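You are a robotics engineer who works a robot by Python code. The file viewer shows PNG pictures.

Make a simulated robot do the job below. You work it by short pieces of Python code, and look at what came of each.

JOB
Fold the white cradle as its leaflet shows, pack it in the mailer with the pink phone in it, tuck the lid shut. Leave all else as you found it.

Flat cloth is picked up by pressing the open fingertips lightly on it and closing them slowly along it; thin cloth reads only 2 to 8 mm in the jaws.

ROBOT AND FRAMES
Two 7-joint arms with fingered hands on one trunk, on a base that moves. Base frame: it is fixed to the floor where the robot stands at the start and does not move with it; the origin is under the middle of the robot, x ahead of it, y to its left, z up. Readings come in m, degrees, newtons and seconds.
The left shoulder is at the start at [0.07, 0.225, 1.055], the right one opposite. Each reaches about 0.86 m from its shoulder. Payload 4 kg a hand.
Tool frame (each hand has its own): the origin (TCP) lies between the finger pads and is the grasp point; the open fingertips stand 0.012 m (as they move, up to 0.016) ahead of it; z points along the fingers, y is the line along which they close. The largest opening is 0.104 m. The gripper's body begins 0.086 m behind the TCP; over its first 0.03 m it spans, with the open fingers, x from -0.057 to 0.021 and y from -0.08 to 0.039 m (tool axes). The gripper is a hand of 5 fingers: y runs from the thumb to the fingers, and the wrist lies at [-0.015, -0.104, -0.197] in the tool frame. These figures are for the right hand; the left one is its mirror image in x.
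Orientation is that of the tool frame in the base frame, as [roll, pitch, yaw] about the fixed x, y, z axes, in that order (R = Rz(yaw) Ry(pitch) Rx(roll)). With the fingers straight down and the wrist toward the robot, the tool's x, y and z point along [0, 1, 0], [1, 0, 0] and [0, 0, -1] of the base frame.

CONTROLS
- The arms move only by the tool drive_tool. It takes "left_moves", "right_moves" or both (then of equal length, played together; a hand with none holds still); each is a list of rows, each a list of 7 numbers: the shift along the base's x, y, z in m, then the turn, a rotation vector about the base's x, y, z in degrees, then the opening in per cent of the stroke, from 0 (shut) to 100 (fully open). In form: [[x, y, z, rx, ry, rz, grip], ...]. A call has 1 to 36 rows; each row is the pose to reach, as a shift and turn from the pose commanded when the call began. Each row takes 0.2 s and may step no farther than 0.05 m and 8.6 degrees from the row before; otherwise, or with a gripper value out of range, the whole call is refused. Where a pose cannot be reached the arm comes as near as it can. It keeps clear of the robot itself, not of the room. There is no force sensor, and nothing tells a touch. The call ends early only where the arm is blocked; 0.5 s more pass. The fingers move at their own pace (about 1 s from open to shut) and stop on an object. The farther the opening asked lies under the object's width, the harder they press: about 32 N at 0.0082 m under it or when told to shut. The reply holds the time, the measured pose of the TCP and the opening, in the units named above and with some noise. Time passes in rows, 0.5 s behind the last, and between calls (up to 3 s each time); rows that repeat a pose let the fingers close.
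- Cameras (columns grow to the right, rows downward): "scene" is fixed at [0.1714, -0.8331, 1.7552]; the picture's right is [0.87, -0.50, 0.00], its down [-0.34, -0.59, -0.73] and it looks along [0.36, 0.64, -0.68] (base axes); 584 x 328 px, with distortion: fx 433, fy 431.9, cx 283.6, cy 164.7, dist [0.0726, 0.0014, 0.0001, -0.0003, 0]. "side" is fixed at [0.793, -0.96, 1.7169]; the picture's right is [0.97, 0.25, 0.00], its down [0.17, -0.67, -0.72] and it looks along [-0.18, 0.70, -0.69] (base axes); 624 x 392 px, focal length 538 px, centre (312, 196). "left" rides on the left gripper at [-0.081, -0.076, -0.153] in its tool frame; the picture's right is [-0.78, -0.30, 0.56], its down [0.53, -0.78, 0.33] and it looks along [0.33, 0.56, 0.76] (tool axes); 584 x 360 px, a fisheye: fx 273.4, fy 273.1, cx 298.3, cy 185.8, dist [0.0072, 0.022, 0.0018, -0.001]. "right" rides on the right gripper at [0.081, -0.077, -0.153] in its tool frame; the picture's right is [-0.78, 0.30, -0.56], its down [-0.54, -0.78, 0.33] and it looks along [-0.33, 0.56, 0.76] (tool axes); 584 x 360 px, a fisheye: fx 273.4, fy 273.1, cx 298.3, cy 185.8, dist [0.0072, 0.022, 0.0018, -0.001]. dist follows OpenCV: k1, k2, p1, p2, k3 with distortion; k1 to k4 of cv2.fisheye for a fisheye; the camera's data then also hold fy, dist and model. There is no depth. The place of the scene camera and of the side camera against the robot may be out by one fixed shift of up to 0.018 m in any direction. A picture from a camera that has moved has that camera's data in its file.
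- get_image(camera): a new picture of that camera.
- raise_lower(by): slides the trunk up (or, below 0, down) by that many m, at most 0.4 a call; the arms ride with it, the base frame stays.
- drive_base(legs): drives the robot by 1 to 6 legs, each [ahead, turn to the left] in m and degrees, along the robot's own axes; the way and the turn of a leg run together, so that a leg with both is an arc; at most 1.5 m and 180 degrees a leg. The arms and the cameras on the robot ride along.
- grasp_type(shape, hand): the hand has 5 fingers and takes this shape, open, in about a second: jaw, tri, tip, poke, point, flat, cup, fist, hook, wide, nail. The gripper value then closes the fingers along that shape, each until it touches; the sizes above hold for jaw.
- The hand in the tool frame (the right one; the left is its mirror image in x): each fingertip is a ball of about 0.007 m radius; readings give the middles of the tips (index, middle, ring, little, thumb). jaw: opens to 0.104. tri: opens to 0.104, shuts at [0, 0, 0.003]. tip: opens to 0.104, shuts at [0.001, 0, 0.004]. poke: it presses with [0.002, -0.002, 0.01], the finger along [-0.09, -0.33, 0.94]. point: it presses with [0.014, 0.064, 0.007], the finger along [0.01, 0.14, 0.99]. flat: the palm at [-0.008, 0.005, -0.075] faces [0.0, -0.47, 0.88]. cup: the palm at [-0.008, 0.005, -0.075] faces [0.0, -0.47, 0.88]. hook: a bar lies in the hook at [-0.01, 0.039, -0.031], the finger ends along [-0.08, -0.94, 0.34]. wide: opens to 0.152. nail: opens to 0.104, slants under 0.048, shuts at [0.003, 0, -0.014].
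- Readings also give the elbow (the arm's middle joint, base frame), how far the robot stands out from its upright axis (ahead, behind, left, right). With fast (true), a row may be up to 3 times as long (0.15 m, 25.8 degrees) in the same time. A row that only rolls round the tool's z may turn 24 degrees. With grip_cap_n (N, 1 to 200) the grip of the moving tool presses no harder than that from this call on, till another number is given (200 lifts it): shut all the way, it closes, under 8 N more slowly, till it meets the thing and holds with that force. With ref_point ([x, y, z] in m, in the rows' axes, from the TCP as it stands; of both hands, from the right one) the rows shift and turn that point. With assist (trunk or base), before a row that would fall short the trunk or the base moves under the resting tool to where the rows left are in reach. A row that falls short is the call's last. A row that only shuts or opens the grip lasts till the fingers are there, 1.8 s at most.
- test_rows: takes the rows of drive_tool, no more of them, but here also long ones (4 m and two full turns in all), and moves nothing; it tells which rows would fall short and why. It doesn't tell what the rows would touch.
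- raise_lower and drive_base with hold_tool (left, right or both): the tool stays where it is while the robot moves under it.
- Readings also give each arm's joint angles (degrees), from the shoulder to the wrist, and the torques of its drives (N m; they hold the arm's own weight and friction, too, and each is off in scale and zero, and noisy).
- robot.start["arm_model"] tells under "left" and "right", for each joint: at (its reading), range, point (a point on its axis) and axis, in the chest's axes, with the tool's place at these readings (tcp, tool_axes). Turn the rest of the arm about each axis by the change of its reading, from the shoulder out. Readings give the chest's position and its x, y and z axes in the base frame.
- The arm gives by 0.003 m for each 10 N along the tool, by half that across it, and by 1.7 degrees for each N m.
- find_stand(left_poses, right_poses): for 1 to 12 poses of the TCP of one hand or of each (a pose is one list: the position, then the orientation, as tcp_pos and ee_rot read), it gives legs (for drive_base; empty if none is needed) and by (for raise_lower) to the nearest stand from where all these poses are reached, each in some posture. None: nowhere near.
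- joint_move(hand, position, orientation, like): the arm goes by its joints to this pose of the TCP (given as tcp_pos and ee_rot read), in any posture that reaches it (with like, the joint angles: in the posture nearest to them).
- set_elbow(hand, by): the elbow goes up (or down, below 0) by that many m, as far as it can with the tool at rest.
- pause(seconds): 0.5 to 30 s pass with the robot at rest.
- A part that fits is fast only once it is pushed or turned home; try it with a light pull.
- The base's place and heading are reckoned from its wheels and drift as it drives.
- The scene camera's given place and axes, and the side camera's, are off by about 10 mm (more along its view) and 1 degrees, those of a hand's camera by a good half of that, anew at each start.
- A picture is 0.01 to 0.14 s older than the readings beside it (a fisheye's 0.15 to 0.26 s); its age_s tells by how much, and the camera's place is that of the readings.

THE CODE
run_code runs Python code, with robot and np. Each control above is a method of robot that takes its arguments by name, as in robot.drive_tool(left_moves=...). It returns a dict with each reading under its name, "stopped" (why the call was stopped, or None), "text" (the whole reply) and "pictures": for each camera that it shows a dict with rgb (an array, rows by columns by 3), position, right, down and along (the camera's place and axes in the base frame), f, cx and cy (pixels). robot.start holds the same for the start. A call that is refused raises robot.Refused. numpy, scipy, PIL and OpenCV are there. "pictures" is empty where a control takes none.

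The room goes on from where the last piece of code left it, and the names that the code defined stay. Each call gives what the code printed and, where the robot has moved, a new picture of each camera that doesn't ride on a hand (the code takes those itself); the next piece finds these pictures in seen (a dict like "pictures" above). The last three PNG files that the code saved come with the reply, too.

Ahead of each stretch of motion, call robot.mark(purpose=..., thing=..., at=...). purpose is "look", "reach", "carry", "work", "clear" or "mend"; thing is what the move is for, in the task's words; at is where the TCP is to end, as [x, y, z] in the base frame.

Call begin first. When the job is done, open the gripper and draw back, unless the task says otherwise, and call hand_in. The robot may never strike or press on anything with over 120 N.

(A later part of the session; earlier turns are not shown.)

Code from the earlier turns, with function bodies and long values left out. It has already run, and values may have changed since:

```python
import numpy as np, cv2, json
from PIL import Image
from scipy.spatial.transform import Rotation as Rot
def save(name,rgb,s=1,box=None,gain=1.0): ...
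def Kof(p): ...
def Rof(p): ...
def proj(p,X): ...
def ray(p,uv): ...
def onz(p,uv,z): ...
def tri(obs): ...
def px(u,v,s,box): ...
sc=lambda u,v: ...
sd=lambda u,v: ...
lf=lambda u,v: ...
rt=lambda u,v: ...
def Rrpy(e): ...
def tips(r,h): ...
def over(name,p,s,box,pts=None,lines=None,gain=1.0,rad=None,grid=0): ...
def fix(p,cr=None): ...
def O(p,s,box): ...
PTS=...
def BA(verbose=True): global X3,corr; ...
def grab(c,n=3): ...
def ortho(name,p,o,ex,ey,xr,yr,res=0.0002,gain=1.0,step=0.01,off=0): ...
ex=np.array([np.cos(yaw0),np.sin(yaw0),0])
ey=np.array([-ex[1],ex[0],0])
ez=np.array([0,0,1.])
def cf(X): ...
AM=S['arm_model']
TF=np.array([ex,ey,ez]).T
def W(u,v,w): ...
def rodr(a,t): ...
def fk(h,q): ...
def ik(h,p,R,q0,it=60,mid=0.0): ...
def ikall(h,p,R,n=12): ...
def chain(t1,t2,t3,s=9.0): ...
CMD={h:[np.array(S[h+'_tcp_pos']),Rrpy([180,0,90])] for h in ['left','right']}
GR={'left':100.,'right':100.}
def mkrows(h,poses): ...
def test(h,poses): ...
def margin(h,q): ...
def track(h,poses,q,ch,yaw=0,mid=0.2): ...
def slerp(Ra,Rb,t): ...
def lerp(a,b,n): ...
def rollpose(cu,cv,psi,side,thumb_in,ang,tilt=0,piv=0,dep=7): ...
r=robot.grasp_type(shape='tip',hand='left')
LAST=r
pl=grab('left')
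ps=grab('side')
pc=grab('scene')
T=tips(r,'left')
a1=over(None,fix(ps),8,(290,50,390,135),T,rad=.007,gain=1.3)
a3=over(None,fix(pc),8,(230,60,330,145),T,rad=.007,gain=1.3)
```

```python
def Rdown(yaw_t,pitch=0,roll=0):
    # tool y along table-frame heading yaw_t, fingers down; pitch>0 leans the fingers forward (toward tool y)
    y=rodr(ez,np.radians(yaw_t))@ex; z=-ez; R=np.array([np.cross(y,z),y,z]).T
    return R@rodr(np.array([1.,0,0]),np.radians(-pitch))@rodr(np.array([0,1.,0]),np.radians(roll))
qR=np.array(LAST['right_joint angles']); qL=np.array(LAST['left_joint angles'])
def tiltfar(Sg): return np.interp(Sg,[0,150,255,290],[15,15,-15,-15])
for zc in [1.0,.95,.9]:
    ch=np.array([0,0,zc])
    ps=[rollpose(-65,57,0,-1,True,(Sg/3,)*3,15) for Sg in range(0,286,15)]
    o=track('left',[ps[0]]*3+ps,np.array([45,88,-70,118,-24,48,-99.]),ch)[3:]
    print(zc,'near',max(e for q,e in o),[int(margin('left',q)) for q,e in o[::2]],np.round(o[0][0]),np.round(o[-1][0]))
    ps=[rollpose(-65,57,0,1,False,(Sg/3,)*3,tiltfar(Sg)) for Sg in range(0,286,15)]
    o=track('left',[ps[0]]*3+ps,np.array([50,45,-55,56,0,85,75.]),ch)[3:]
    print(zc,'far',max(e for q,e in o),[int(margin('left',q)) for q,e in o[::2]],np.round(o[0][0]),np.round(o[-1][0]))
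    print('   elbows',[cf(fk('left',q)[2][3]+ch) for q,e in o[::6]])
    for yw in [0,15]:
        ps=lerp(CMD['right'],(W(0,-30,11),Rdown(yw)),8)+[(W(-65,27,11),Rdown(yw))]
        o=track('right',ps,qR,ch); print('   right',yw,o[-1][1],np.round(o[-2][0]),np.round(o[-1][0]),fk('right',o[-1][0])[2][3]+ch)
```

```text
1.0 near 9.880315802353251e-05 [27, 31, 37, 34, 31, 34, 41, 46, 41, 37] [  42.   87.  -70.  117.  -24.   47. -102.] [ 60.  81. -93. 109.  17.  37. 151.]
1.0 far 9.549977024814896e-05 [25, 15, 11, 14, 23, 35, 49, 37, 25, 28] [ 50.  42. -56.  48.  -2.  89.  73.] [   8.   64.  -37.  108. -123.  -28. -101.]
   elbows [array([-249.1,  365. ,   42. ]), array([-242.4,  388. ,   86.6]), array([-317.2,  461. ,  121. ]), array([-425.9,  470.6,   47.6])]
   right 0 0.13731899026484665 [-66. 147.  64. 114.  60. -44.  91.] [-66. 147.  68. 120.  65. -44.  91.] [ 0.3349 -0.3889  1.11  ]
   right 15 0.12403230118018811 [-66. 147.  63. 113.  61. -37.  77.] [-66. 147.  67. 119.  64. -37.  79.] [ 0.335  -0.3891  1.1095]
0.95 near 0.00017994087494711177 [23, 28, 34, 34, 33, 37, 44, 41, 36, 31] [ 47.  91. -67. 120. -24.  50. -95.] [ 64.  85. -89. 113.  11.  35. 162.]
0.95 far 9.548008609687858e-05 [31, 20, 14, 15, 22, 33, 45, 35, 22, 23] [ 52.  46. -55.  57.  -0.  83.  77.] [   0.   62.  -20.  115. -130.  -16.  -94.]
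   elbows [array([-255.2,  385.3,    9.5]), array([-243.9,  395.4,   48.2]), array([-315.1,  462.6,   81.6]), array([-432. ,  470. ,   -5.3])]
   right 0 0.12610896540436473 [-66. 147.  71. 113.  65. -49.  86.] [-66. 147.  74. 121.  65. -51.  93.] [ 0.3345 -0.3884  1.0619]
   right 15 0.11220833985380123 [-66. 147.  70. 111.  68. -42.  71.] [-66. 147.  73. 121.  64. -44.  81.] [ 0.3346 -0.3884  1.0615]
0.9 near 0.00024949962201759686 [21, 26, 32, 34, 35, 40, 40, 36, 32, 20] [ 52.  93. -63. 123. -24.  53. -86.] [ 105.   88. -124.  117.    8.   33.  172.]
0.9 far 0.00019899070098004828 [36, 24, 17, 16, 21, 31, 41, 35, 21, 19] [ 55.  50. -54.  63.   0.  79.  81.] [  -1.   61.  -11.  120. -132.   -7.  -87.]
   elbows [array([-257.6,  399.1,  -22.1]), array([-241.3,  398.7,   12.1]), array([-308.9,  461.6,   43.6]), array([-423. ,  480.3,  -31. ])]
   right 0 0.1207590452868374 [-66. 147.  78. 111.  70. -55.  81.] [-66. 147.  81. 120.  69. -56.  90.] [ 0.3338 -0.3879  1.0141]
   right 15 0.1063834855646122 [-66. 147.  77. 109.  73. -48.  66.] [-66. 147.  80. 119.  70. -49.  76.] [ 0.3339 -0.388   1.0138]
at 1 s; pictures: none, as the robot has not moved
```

```python
for zc in [1.055,.95]:
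    for yw in [0,20,40]:
        qs=ikall('right',W(-65,27,11)-np.array([0,0,zc]),Rdown(yw),10)
        qs.sort(key=lambda q:-margin('right',q))
        print(zc,yw,[(int(margin('right',q)),np.round(q),np.round(fk('right',q)[2][3]+[0,0,zc],2)) for q in qs[:2]])
for yw in [0,20]:
    ps=[(p,R,0) for p,R in lerp(CMD['right'],(W(-20,-30,160),Rdown(yw)),10)]+[(W(0,-30,11),Rdown(yw),0),(W(-65,27,11),Rdown(yw),0)]
    print(test('right',ps)['text'])
```

```text
1.055 0 [(24, array([  91.,    2.,  -99.,   97., -127.,   82.,  -85.]), array([ 0.4 , -0.22,  1.06])), (23, array([  79.,    3.,  -87.,   97., -137.,   92.,  -94.]), array([ 0.39, -0.22,  0.99]))]
1.055 20 [(31, array([  83.,    8.,  -91.,  100., -132.,   75., -110.]), array([ 0.4 , -0.25,  1.01])), (31, array([ 87.,   8., -95., 100.,  51., -72.,  73.]), array([ 0.4 , -0.25,  1.04]))]
1.055 40 [(34, array([ 74.,  12., -80.,  99.,  52., -70.,  41.]), array([ 0.38, -0.27,  0.97])), (28, array([  68.,   10.,  -73.,   99., -132.,   75., -143.]), array([ 0.38, -0.27,  0.94]))]
0.95 0 [(24, array([ 98.,   3., -88.,  97.,  61., -90.,  88.]), array([ 0.4 , -0.22,  1.  ])), (23, array([ 97.,   2., -86.,  97.,  60., -92.,  87.]), array([ 0.4 , -0.22,  0.99]))]
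0.95 20 [(31, array([ 103.,    8.,  -94.,  100., -112.,   72., -109.]), array([ 0.39, -0.25,  1.02])), (30, array([ 94.,   8., -84., 100.,  61., -81.,  67.]), array([ 0.4 , -0.25,  0.97]))]
0.95 40 [(30, array([ 77.,   8., -66.,  99.,  57., -84.,  36.]), array([ 0.39, -0.25,  0.89])), (30, array([  81.,    9.,  -69.,   99., -120.,   81., -142.]), array([ 0.4 , -0.26,  0.9 ]))]
right hand would fall short: row 9, 10, 11, 12 (row 9: the arm would meet the other arm; short by 0.008 m and 0.0 degrees; the last pose is in reach with the trunk moved by 0.05 m; with assist the robot looks for a place from which the rows are in reach)
right fingertips at the last pose, as now bent (base frame): [[0.55, 0.129, 0.81], [0.552, 0.112, 0.809], [0.554, 0.095, 0.813], [0.554, 0.08, 0.832], [0.434, 0.11, 0.811]]
right hand would fall short: row 10, 11 (row 10: the arm would meet the other arm; short by 0.04 m and 2.0 degrees; another posture of the arm reaches the last pose; with assist the robot looks for a place from which the rows are in reach)
right fingertips at the last pose, as now bent (base frame): [[0.542, 0.148, 0.81], [0.55, 0.133, 0.809], [0.558, 0.118, 0.813], [0.563, 0.103, 0.832], [0.44, 0.09, 0.811]]
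at 1 s; pictures: scene, side
```

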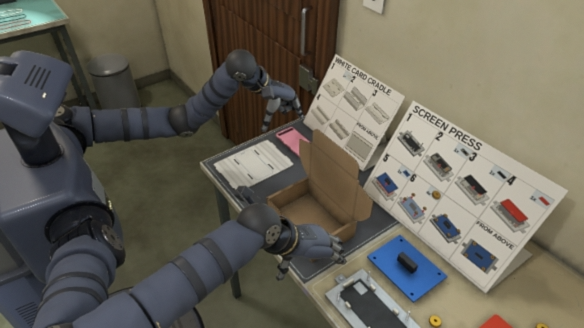

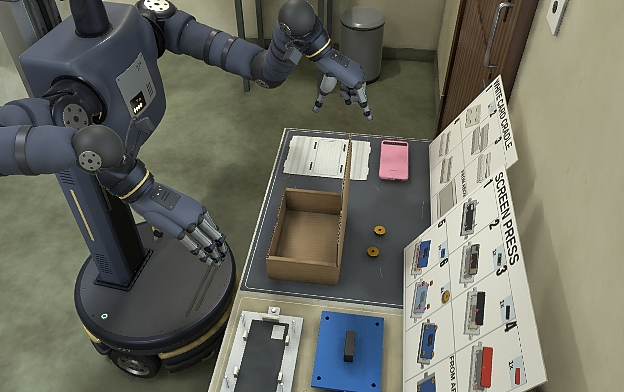

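```python
ch=np.array([0,0,1.0555])
p,R=rollpose(-65,57,0,-1,True,(0,0,0),15)
pre=p+ey*0.07+ez*0.105
q1,e=ik('left',pre-ch,R,[42,87,-70,117,-24,47,-102.],mid=0.0); print(q1,e,pre,Rot.from_matrix(R).as_euler('xyz',degrees=True))
for t in np.linspace(0,1,11):
    pp,RR,Ps,As=fk('left',qL+(q1-qL)*t); print(round(t,1),'tcp',cf(pp+ch),'wrist',cf(Ps[5]+ch),'elbow',cf(Ps[3]+ch),'cam',cf(pp+ch+RR@[-.081,-.076,-.153]))
ps=[(pp,RR,25) for pp,RR in lerp(CMD['left'],(pre,R),10)]
print(test('left',ps)['text'])
```

```text
[  43.9042   96.8715  -66.5444  112.0745  -17.4137   61.0687 -104.5197] 1.4882586216461173e-06 [0.3783 0.2755 0.9059] [ -75.        0.     -173.7246]
0.0 tcp [  42.8 -111.7  224.1] wrist [-59.3 -85.5 421.4] elbow [-161.    96.2  190.9] cam [ -41.4 -184.   377.1]
0.1 tcp [120.7 -52.6 221.4] wrist [-31.2 -34.3 384.6] elbow [-155.3  154.5  171.4] cam [ -12.2 -128.6  332.4]
0.2 tcp [177.4  12.  228.7] wrist [-12.7  18.3 346.3] elbow [-160.5  213.8  155.4] cam [ 11.8 -64.2 278.7]
0.3 tcp [210.   70.5 242.3] wrist [ -3.8  71.9 308. ] elbow [-176.1  272.1  144.5] cam [ 31.7  10.1 224.9]
0.4 tcp [218.5 113.7 255.2] wrist [ -4.3 125.9 271. ] elbow [-201.   327.6  140.1] cam [ 46.4  91.6 180.2]
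0.5 tcp [204.7 138.  259.1] wrist [-13.9 179.8 236.9] elbow [-233.7  378.4  143.2] cam [ 53.6 173.1 151. ]
0.6 tcp [170.2 146.6 247. ] wrist [-32.3 232.7 207.1] elbow [-272.4  422.7  154.4] cam [ 51.4 245.1 137.8]
0.7 tcp [115.5 148.  217.3] wrist [-58.9 283.8 183. ] elbow [-315.2  459.1  173.8] cam [ 38.5 300.2 135.6]
0.8 tcp [ 40.5 152.5 175.2] wrist [-92.7 332.  165.7] elbow [-360.   486.3  201. ] cam [ 13.  335.7 137.4]
0.9 tcp [-53.6 168.  132.8] wrist [-132.5  376.   156.1] elbow [-404.6  503.4  235.3] cam [-26.6 355.1 138.4]
1.0 tcp [-162.  197.  105.] wrist [-177.   414.5  154.9] elbow [-447.1  509.6  275.4] cam [-81.  364.5 138.8]
every row is in reach
left fingertips at the last pose, as now bent (base frame): [[0.381, 0.258, 0.852], [0.365, 0.317, 0.899], [0.349, 0.323, 0.901], [0.337, 0.328, 0.901], [0.378, 0.289, 0.964]]
at 1 s; pictures: scene, side
```

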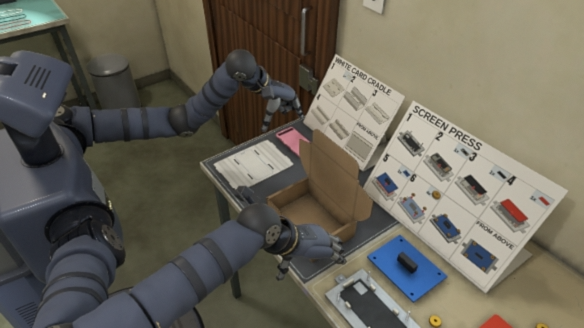

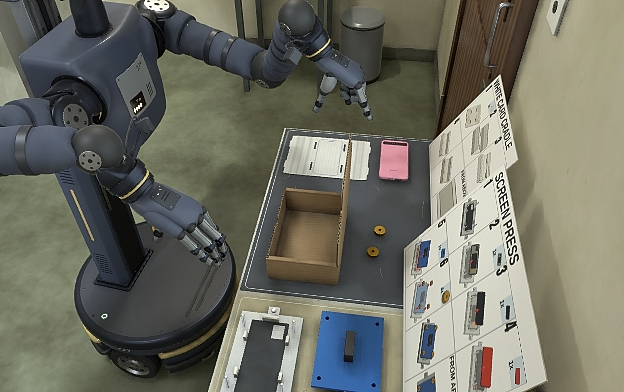

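```python
def meas(r,h): return np.array(r[h+'_tcp_pos']),Rrpy(r[h+'_ee_rot'])
def ang(Ra,Rb): return np.degrees(np.linalg.norm(Rot.from_matrix(Rb@Ra.T).as_rotvec()))
def mkrows(h,poses):
    p0,R0=CMD[h]; rows=[]; prev=np.zeros(3)
    for p,R,g in poses:
        rv=Rot.from_matrix(R@R0.T).as_rotvec(); n=np.linalg.norm(rv)
        if n>1e-6:
            alt=rv*(1-2*np.pi/n)
            if np.linalg.norm(alt-prev)<np.linalg.norm(rv-prev): rv=alt
        prev=rv
        rows.append([*map(float,p-p0),*map(float,np.degrees(rv)),float(np.clip(g,0,100))])
    return rows
def report(r,hs=('left','right')):
    print('t',r.get('clock'),'stopped',r['stopped'],'chest z',r['chest position'][2])
    for h in hs:
        p,R=meas(r,h); e=TF.T@(p-CMD[h][0])*1000
        print(h,'T',cf(p),'err',np.round(e,1),'rot err %.1f'%ang(R,CMD[h][1]),'gap',r[h+'_finger_gap'],'q',r[h+'_joint angles'],'tq',r[h+'_joint torques'])
        print('    tips',[list(map(float,cf(x))) for x in tips(r,h)])
LOG=[]
def go(left=None,right=None,show=True,**kw):
    global LAST
    d={h:list(v) for h,v in (('left',left),('right',right)) if v is not None}
    n=max(len(v) for v in d.values())
    for v in d.values(): v+= [v[-1]]*(n-len(v))
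    for i in range(0,n,36):
        r=robot.drive_tool(**{h+'_moves':mkrows(h,v[i:i+36]) for h,v in d.items()},**kw); LAST=r; LOG.append(r)
        for h,v in d.items():
            p,R,g=v[min(i+36,n)-1]; CMD[h]=[np.array(p),R]; GR[h]=g
        odd=[l for l in r['text'].split('\n') if not l.startswith(('clock','left_','right_','trunk t','robot x','stands','chest'))]
        if odd: print('NOTE',odd)
        if r['stopped']:
            print('STOPPED',r['stopped']); break
    if show: report(r,list(d))
    return r
def sync(h,r=None): CMD[h]=list(meas(r or LAST,h))
def cur(h): return (CMD[h][0].copy(),CMD[h][1].copy(),GR[h])
def seg(a,b,v=0.045,w=8.0,n=None):
    n=n or max(1,int(np.ceil(max(np.linalg.norm(b[0]-a[0])/v,ang(a[1],b[1])/w))))
    return [(a[0]+(b[0]-a[0])*t,slerp(a[1],b[1],t),a[2]+(b[2]-a[2])*t) for t in np.linspace(0,1,n+1)[1:]]
def flow(wps,v=0.045,w=8.0,n=None,rad=0.35):
    # rounded polyline through waypoints, sampled evenly with soft start and end
    c=np.array([0]+[max(np.linalg.norm(b[0]-a[0])/v,ang(a[1],b[1])/w,1e-3) for a,b in zip(wps,wps[1:])]); s=np.cumsum(c)
    def lin(x):
        i=min(max(np.searchsorted(s,x)-1,0),len(wps)-2); t=np.clip((x-s[i])/c[i+1],0,1); a,b=wps[i],wps[i+1]
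        return (a[0]+(b[0]-a[0])*t,slerp(a[1],b[1],t),a[2]+(b[2]-a[2])*t)
    def at(x):
        for i in range(1,len(wps)-1):
            d=rad*min(c[i],c[i+1])
            if abs(x-s[i])<d:
                t=(x-s[i]+d)/(2*d); A=lin(s[i]-d+t*d); B=lin(s[i]+t*d)
                return (A[0]+(B[0]-A[0])*t,slerp(A[1],B[1],t),A[2]+(B[2]-A[2])*t)
        return lin(x)
    m=max(int(np.ceil(s[-1]))+1,n or 0); wt=np.ones(m)
    if m>2: wt[0]=wt[-1]=0.5
    return [at(x) for x in np.cumsum(wt)/wt.sum()*s[-1]]
def both(lw,rw,**k):
    n=max(len(flow(lw,**k)),len(flow(rw,**k))); return flow(lw,n=n,**k),flow(rw,n=n,**k)
def test2(left=None,right=None):
    d={h:list(v) for h,v in (('left',left),('right',right)) if v is not None}
    n=max(len(v) for v in d.values())
    for v in d.values(): v+= [v[-1]]*(n-len(v))
    idx=np.unique(np.round(np.linspace(0,n-1,min(n,36))).astype(int))
    try: t=robot.test_rows(**{h+'_moves':mkrows(h,[v[i] for i in idx]) for h,v in d.items()})['text']
    except robot.Refused as e: t='REFUSED '+str(e)
    t='\n'.join(l for l in t.split('\n') if 'fingertips at' not in l); print(n,'rows:',t); return 'every row is in reach' in t
def mark(p,t,at): robot.mark(purpose=p,thing=t,at=[float(x) for x in at])
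Rpre=R; Ppre=pre
Rmid=slerp(CMD['left'][1],Rpre,0.6)
lw=[cur('left'),(W(-60,210,200),Rmid,22)]
RH=Rdown(10)
rw=[cur('right'),(W(-110,-250,200),slerp(CMD['right'][1],RH,.5),40),(W(-10,-40,160),RH,3)]
Lp,Rp=both(lw,rw)
if test2(Lp,Rp):
    mark('reach','white cradle',Rp[-1][0]); go(Lp,Rp)
    qL=np.array(LAST['left_joint angles']); ch=np.array(LAST['chest position'])
    for t in np.linspace(0,1,6):
        pp,RR,Ps,As=fk('left',qL+(q1-qL)*t); print(round(t,1),'tcp',cf(pp+ch),'wrist',cf(Ps[5]+ch),'elbow',cf(Ps[3]+ch),'cam',cf(pp+ch+RR@[-.081,-.076,-.153]))
    pl=grab('left'); pr=grab('right')
    over('a.png',fix(pl),2.5,None,tips(LAST,'left'),rad=.007,gain=1.3); over('b.png',fix(pr),2.5,None,tips(LAST,'right'),rad=.007,gain=1.3)
```

```text
13 rows: right hand would fall short: row 10, 11, 12, 13 (row 10: joint 1, 2 at its end (1 is at the shoulder); short by 0.013 m and 0.0 degrees; the last pose is in reach with the trunk moved by 0.1 m; with assist the robot looks for a place from which the rows are in reach)
at 1 s; pictures: scene, side
```

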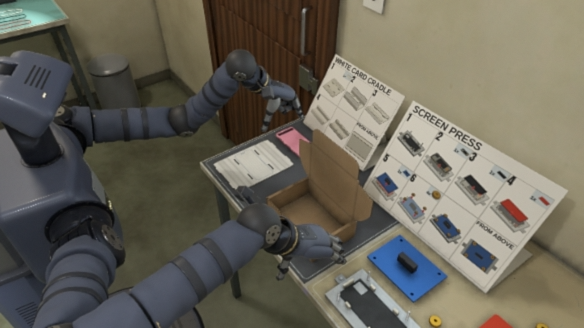

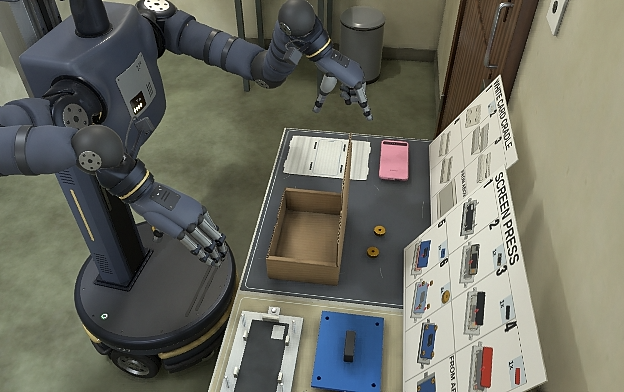

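```python
ch=np.array([0,0,1.0555])
tgt=W(-10,-35,150)
q2,e=ik('right',tgt-ch,RH,[100,10,-90,90,55,-90,75.],mid=0.2); print(q2,e)
for t in np.linspace(0,1,11):
    pp,RR,Ps,As=fk('right',qR+(q2-qR)*t); print(round(t,1),'tcp',cf(pp+ch),'wrist',cf(Ps[5]+ch),'elbow',cf(Ps[3]+ch),'dev',np.round(np.linalg.norm(pp+ch-(CMD['right'][0]*(1-t)+tgt*t)),3))
for h1,u1 in [(130,-110),(130,-160),(160,-60)]:
    rw=[cur('right'),(W(u1,-300,h1),slerp(CMD['right'][1],RH,.5),40),(W(-10,-40,120),RH,3),(W(0,-30,11),RH,3),(W(-65,27,11),RH,3)]
    Lp=flow(lw); Rp=flow(rw); test2(Lp,Rp)
```

```text
[ 99.2883  13.5498 -85.0368  93.5467  66.0437 -80.4498  65.5776] 9.637462768758983e-06
0.0 tcp [-180.6 -507.2  211.5] wrist [-286.2 -510.6  408.6] elbow [-594.3 -550.1  409.2] dev 0.002
0.1 tcp [-170.9 -513.5  182.9] wrist [-282.3 -539.6  375.1] elbow [-589.9 -575.7  351.3] dev 0.058
0.2 tcp [-150.3 -500.1  152.1] wrist [-263.1 -549.6  338.8] elbow [-567.9 -591.6  296.1] dev 0.099
0.3 tcp [-121.3 -467.5  125.6] wrist [-230.8 -539.3  307. ] elbow [-530.3 -597.1  248.8] dev 0.122
0.4 tcp [ -88.5 -418.4  107.9] wrist [-190.1 -508.7  285.6] elbow [-480.6 -591.9  213.9] dev 0.129
0.5 tcp [ -57.3 -356.9  100.4] wrist [-148.  -459.4  277.4] elbow [-423.6 -575.9  194.2] dev 0.123
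0.6 tcp [ -32.2 -288.   102.3] wrist [-111.7 -394.3  282.4] elbow [-364.7 -549.6  191.1] dev 0.106
0.7 tcp [ -15.7 -217.1  110.8] wrist [ -87.3 -317.6  297.4] elbow [-309.5 -513.5  203.9] dev 0.083
0.8 tcp [  -8.  -149.   122.9] wrist [ -78.8 -234.2  317.3] elbow [-262.9 -468.8  230.5] dev 0.057
0.9 tcp [ -7.1 -87.6 136.2] wrist [ -87.1 -149.2  335.8] elbow [-229.1 -416.8  267. ] dev 0.029
1.0 tcp [-10. -35. 150.] wrist [-110.3  -67.9  347.2] elbow [-210.7 -359.3  308.9] dev 0.0
17 rows: right hand would fall short: row 10, 11, 12, 13, 14, 15, 16, 17 (row 10: joint 1, 2 at its end (1 is at the shoulder); short by 0.027 m and 1.0 degrees; the last pose is in reach with the trunk moved by 0.05 m; with assist the robot looks for a place from which the rows are in reach)
17 rows: right hand would fall short: row 10, 11, 12, 13, 14, 15, 16, 17 (row 10: joint 1, 2 at its end (1 is at the shoulder); short by 0.023 m and 1.0 degrees; the last pose is in reach with the trunk moved by 0.05 m; with assist the robot looks for a place from which the rows are in reach)
17 rows: right hand would fall short: row 10, 11, 12, 13, 14, 15, 16, 17 (row 10: joint 1, 2 at its end (1 is at the shoulder); short by 0.03 m and 1.0 degrees; the last pose is in reach with the trunk moved by 0.05 m; with assist the robot looks for a place from which the rows are in reach)
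at 1 s; pictures: scene, side
```

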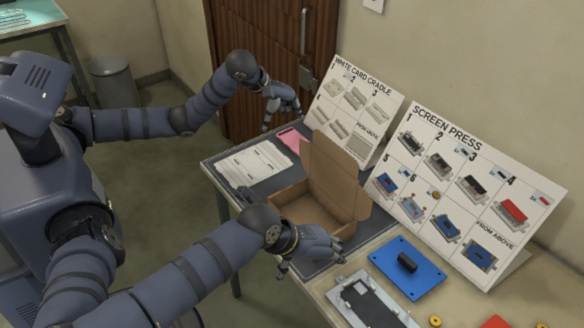

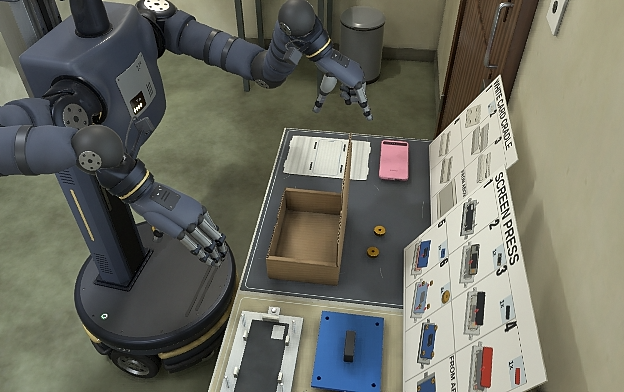

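```python
rw=[cur('right'),(CMD['right'][0]+np.array([0.0,0.05,0.0]),CMD['right'][1],3)]
Lp,Rp=both(lw,rw)
if test2(Lp,Rp):
    mark('reach','white cradle',Lp[-1][0]); go(Lp,Rp)
    qL=np.array(LAST['left_joint angles']); qR=np.array(LAST['right_joint angles']); ch=np.array(LAST['chest position'])
    def jpath(h,qa,qb,n=6):
        a=fk(h,qa)[0]; b=fk(h,qb)[0]
        for t in np.linspace(0,1,n):
            pp,RR,Ps,As=fk(h,qa+(qb-qa)*t); print(round(t,1),'tcp',cf(pp+ch),'wrist',cf(Ps[5]+ch),'elbow',cf(Ps[3]+ch),'cam',cf(pp+ch+RR@[-.081 if h=='left' else .081,-.076,-.153]),'dev %.3f'%np.linalg.norm(pp-a-(b-a)*t))
    jpath('left',qL,q1)
    tgt=W(-30,-35,150); q2,e=ik('right',tgt-ch,RH,q2,mid=0.2); jpath('right',qR,q2,11)
    pl=grab('left'); pr=grab('right')
    over('a.png',fix(pl),2.5,None,tips(LAST,'left'),rad=.007,gain=1.3); over('b.png',fix(pr),2.5,None,tips(LAST,'right'),rad=.007,gain=1.3)
```

```text
11 rows: every row is in reach
NOTE ["left joints allow a turn about the tool's z of: [160.0, -60.0]", "right joints allow a turn about the tool's z of: [150.0, -190.0]"]
t 3.6 stopped None chest z 1.0564
left T [-60.8 210.4 201.6] err [-0.8  0.4  1.6] rot err 0.4 gap 0.0265 q [64.6, 66.5, -36.9, 91.5, 112.5, -100.4, 83.4] tq [10.98, 6.4, 6.37, 0.67, 0.61, 0.4, -0.1]
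    tips [[-52.6, 210.5, 188.3], [-50.4, 255.2, 219.7], [-61.3, 269.4, 219.2], [-66.7, 280.5, 217.7], [-69.2, 206.7, 213.3]]
right T [-176.  -456.8  211.3] err [-1.6  0.2  1.9] rot err 0.1 gap 0.0067 q [15.0, 123.1, -4.9, 122.0, 104.9, -50.1, 31.8] tq [6.12, 11.85, 6.11, -2.76, -0.4, 0.59, -0.03]
    tips [[-167.2, -452.2, 207.3], [-166.2, -467.9, 207.1], [-169.9, -484.7, 211.5], [-168.8, -500.7, 223.3], [-186.7, -455.7, 207.8]]
0.0 tcp [-60.8 211.7 200.9] wrist [-50.4 370.9 357.7] elbow [-307.   463.   208.7] cam [ 18.6 285.9 355.6] dev 0.000
0.2 tcp [ 40.2 275.4 141.2] wrist [-61.5 375.4 313.5] elbow [-336.6  479.3  213.1] cam [-15.7 276.3 321.8] dev 0.144
0.4 tcp [104.6 349.4 146.1] wrist [-79.3 382.6 269. ] elbow [-366.2  492.4  222.2] cam [-59.7 288.3 216.9] dev 0.251
0.6 tcp [110.6 341.8 192. ] wrist [-104.6  392.2  226.4] elbow [-395.   502.1  236. ] cam [-65.7 365.1 127.7] dev 0.275
0.8 tcp [ 25.  249.8 186.7] wrist [-137.4  403.5  187.9] elbow [-422.3  508.2  254.1] cam [-47.8 413.3 125.8] dev 0.185
1.0 tcp [-162.2  198.   105.9] wrist [-177.2  415.6  155.8] elbow [-447.3  510.6  276.3] cam [-81.2 365.5 139.7] dev 0.000
0.0 tcp [-175.8 -456.3  210.2] wrist [-281.3 -460.   407.4] elbow [-580.7 -538.3  433.4] cam [-242.4 -367.6  363.3] dev 0.000
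0.1 tcp [-170.6 -474.3  191.6] wrist [-284.7 -498.4  382.5] elbow [-587.5 -567.5  374.2] cam [-235.3 -404.7  355. ] dev 0.062
0.2 tcp [-155.5 -471.3  165.9] wrist [-273.4 -518.2  350.1] elbow [-574.3 -586.8  315. ] cam [-219.  -424.   337.5] dev 0.105
0.3 tcp [-131.  -447.   140.8] wrist [-247.4 -516.8  318.7] elbow [-542.5 -595.6  262.3] cam [-192.7 -422.   317.8] dev 0.128
0.4 tcp [-101.3 -403.3  122.5] wrist [-210.6 -493.7  295.5] elbow [-495.5 -593.2  221.8] cam [-159.5 -397.1  302.2] dev 0.133
0.5 tcp [ -72.1 -344.7  113.7] wrist [-170.  -450.   285.1] elbow [-438.3 -579.7  197.6] cam [-125.6 -350.4  294.9] dev 0.123
0.6 tcp [ -48.6 -277.1  114. ] wrist [-133.7 -388.5  288.3] elbow [-377.4 -555.1  191.7] cam [ -97.9 -285.4  296.3] dev 0.103
0.7 tcp [ -33.8 -206.8  120.6] wrist [-108.7 -313.9  302.2] elbow [-319.1 -520.2  204. ] cam [ -82.6 -207.6  303.2] dev 0.077
0.8 tcp [ -27.9 -140.1  130. ] wrist [ -99.7 -231.5  321.1] elbow [-269.6 -475.9  232.2] cam [ -82.4 -124.   310.3] dev 0.049
0.9 tcp [-27.9 -82.  139.8] wrist [-107.8 -147.6  338.2] elbow [-233.7 -423.7  272. ] cam [-96.2 -42.  311.6] dev 0.024
1.0 tcp [-30. -35. 150.] wrist [-130.3  -67.9  347.2] elbow [-214.7 -365.4  318.2] cam [-118.9   31.6  303. ] dev 0.000
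at 4 s; pictures: scene, side, a.png, b.png
```

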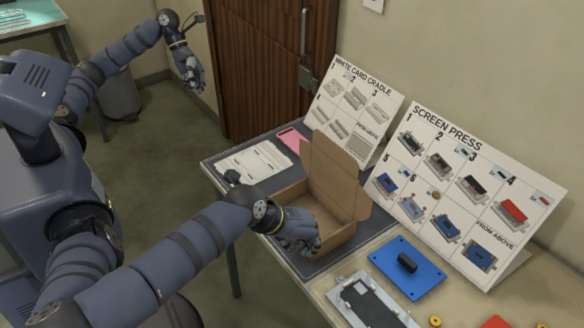

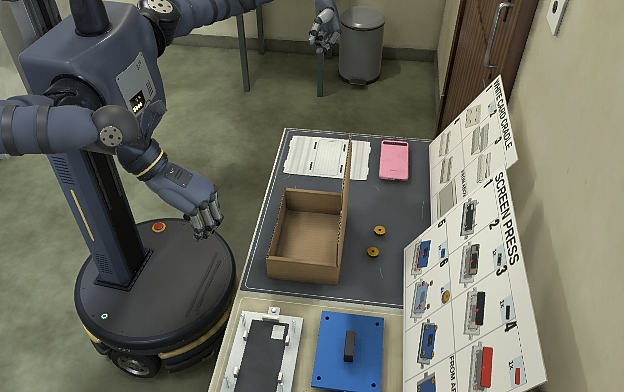

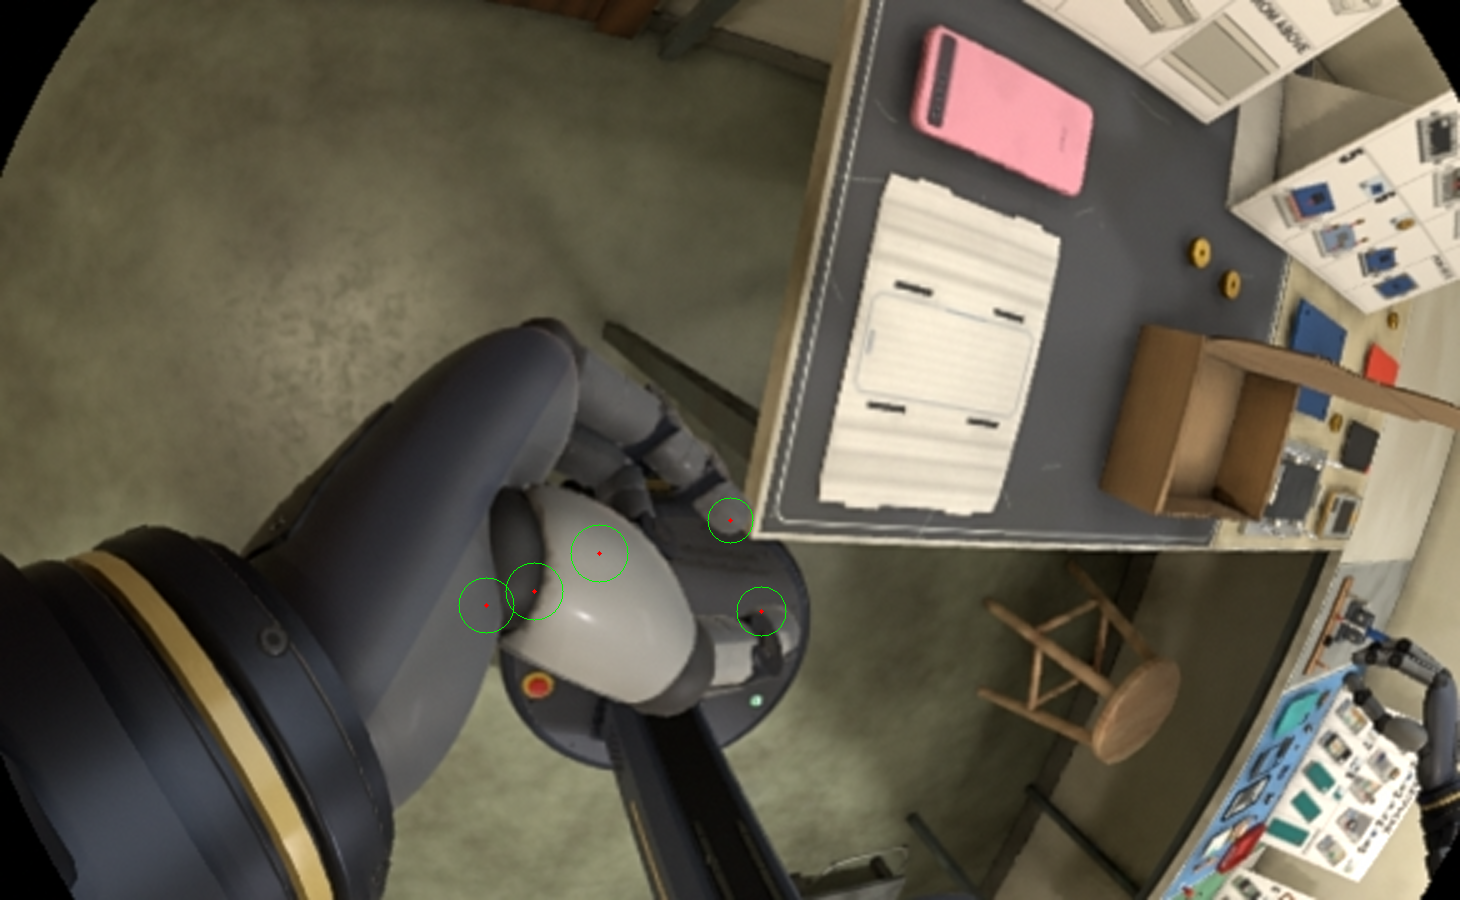

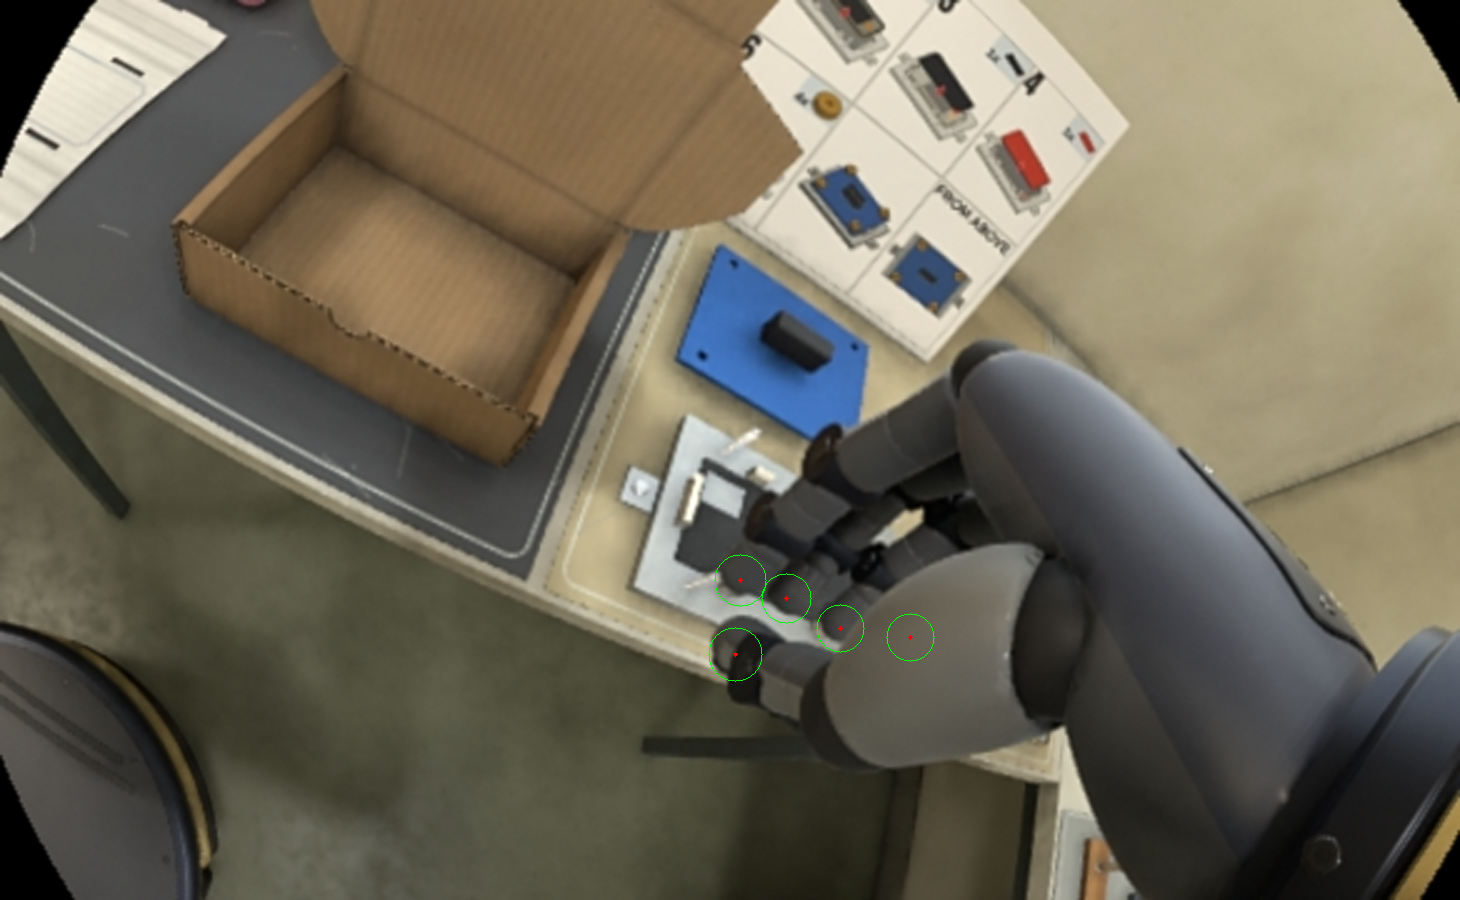

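```python
print(LAST['text'])
P1={'left':pl,'right':pr,'side':grab('side'),'scene':grab('scene')}; R1=LAST
def blob(p,X,hu=.007,hv=.022,e1=None,e2=None):
    # centre of a dark slot near X (on its level plane), as a pixel
    e1=ex if e1 is None else e1; e2=ey if e2 is None else e2
    q=fix(p); X=np.array(X)
    for it in range(3):
        xs=np.arange(-hu,hu+1e-9,.0002); ys=np.arange(-hv,hv+1e-9,.0002); XX,YY=np.meshgrid(xs,ys)
        Wd=X+XX[...,None]*e1+YY[...,None]*e2
        U=proj(q,Wd.reshape(-1,3)).reshape(*XX.shape,2).astype(np.float32)
        g=cv2.remap(p['rgb'].mean(2).astype(np.float32),U[...,0],U[...,1],cv2.INTER_LINEAR)
        bg=np.percentile(g,70); wgt=np.clip(bg-g-0.3*(bg-g.min()),0,None)
        X=X+(wgt*XX).sum()/wgt.sum()*e1+(wgt*YY).sum()/wgt.sum()*e2
    return proj(q,X)[0],X
for k in ['NL','NR','FL','FR']:
    uv,X=blob(pl,X3['slot '+k]); print(k,cf(X),cf(X3['slot '+k])); PTS['slot '+k].append((pl,uv,0.3))
for k in ['NR','FR']:
    uv,X=blob(pr,X3['slot '+k]); print(k,cf(X),cf(X3['slot '+k])); PTS['slot '+k].append((pr,uv,0.5))
over('a.png',fix(pl),10,(240,160,350,290),tips(LAST,'left'),rad=.007,gain=2.0)
over('b.png',fix(pl),5,(310,0,584,230),[X3[k] for k in X3],gain=1.0)
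a1=over(None,fix(P1['side']),10,(285,0,365,70),tips(LAST,'left'),rad=.007,gain=1.3)
a3=over(None,fix(P1['scene']),10,(150,35,230,105),tips(LAST,'left'),rad=.007,gain=1.5)
a2=over(None,fix(P1['side']),10,(160,180,240,250),tips(LAST,'right'),rad=.007,gain=1.3)
a4=over(None,fix(P1['scene']),10,(255,195,335,265),tips(LAST,'right'),rad=.007,gain=1.5)
Image.fromarray(np.vstack([np.hstack([a1,a3]),np.hstack([a2,a4])])).save('c.png')
```

```text
clock: 3.6
left_tcp_pos: [0.4775, 0.2999, 1.0025]
left_ee_rot: [-114.9, 23.9, 150.2]
left_finger_gap: 0.0265
left_shape: tip
left_fingertips: [[-0.0006, 0.0155, 0.0018], [0.0091, -0.0038, -0.0484], [0.025, -0.0076, -0.0558], [0.0356, -0.0079, -0.0623], [-0.0005, -0.0148, 0.0019]]
left_joint angles: [64.6, 66.5, -36.9, 91.5, 112.5, -100.4, 83.4]
left_joint torques: [10.98, 6.4, 6.37, 0.67, 0.61, 0.4, -0.1]
left_elbow: [0.2052, 0.5235, 1.0117]
right_tcp_pos: [0.4359, -0.3759, 1.0122]
right_ee_rot: [180.0, 0.1, 90.1]
right_finger_gap: 0.0067
right_shape: jaw
right_fingertips: [[0.0055, 0.0082, 0.0039], [-0.01, 0.0109, 0.0042], [-0.0271, 0.0091, -0.0002], [-0.0429, 0.0119, -0.012], [-0.0001, -0.0108, 0.0035]]
right_joint angles: [15.0, 123.1, -4.9, 122.0, 104.9, -50.1, 31.8]
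right_joint torques: [6.12, 11.85, 6.11, -2.76, -0.4, 0.59, -0.03]
right_elbow: [0.0446, -0.5021, 1.2336]
left joints allow a turn about the tool's z of: [160.0, -60.0]
right joints allow a turn about the tool's z of: [150.0, -190.0]
trunk travel left (down, up): [-0.55, 0.39]
robot x, y, heading: [-0.0001, 0.0012, -0.1]
stands out: [0.542, 0.27, 0.593, 0.582]
chest position: [-0.0003, 0.001, 1.0564]
chest axes: [[1.0, 0.0, -0.0001], [0.0, 1.0, 0.0001], [0.0001, -0.0001, 1.0]]
NL [-42.9  36.2  -0. ] [-38.9  42.1  -0. ]
NR [-43.1 -48.8   0.1] [-39.2 -42.3   0.1]
FL [35.4 37.1 -0.1] [39.2 42.5 -0.1]
FR [ 35.4 -48.   -0. ] [ 39.  -42.2  -0. ]
NR [-40.  -13.3   0.1] [-39.2 -42.3   0.1]
FR [ 40.2 -42.9  -0. ] [ 39.  -42.2  -0. ]
at 4 s; pictures: a.png, b.png, c.png
```

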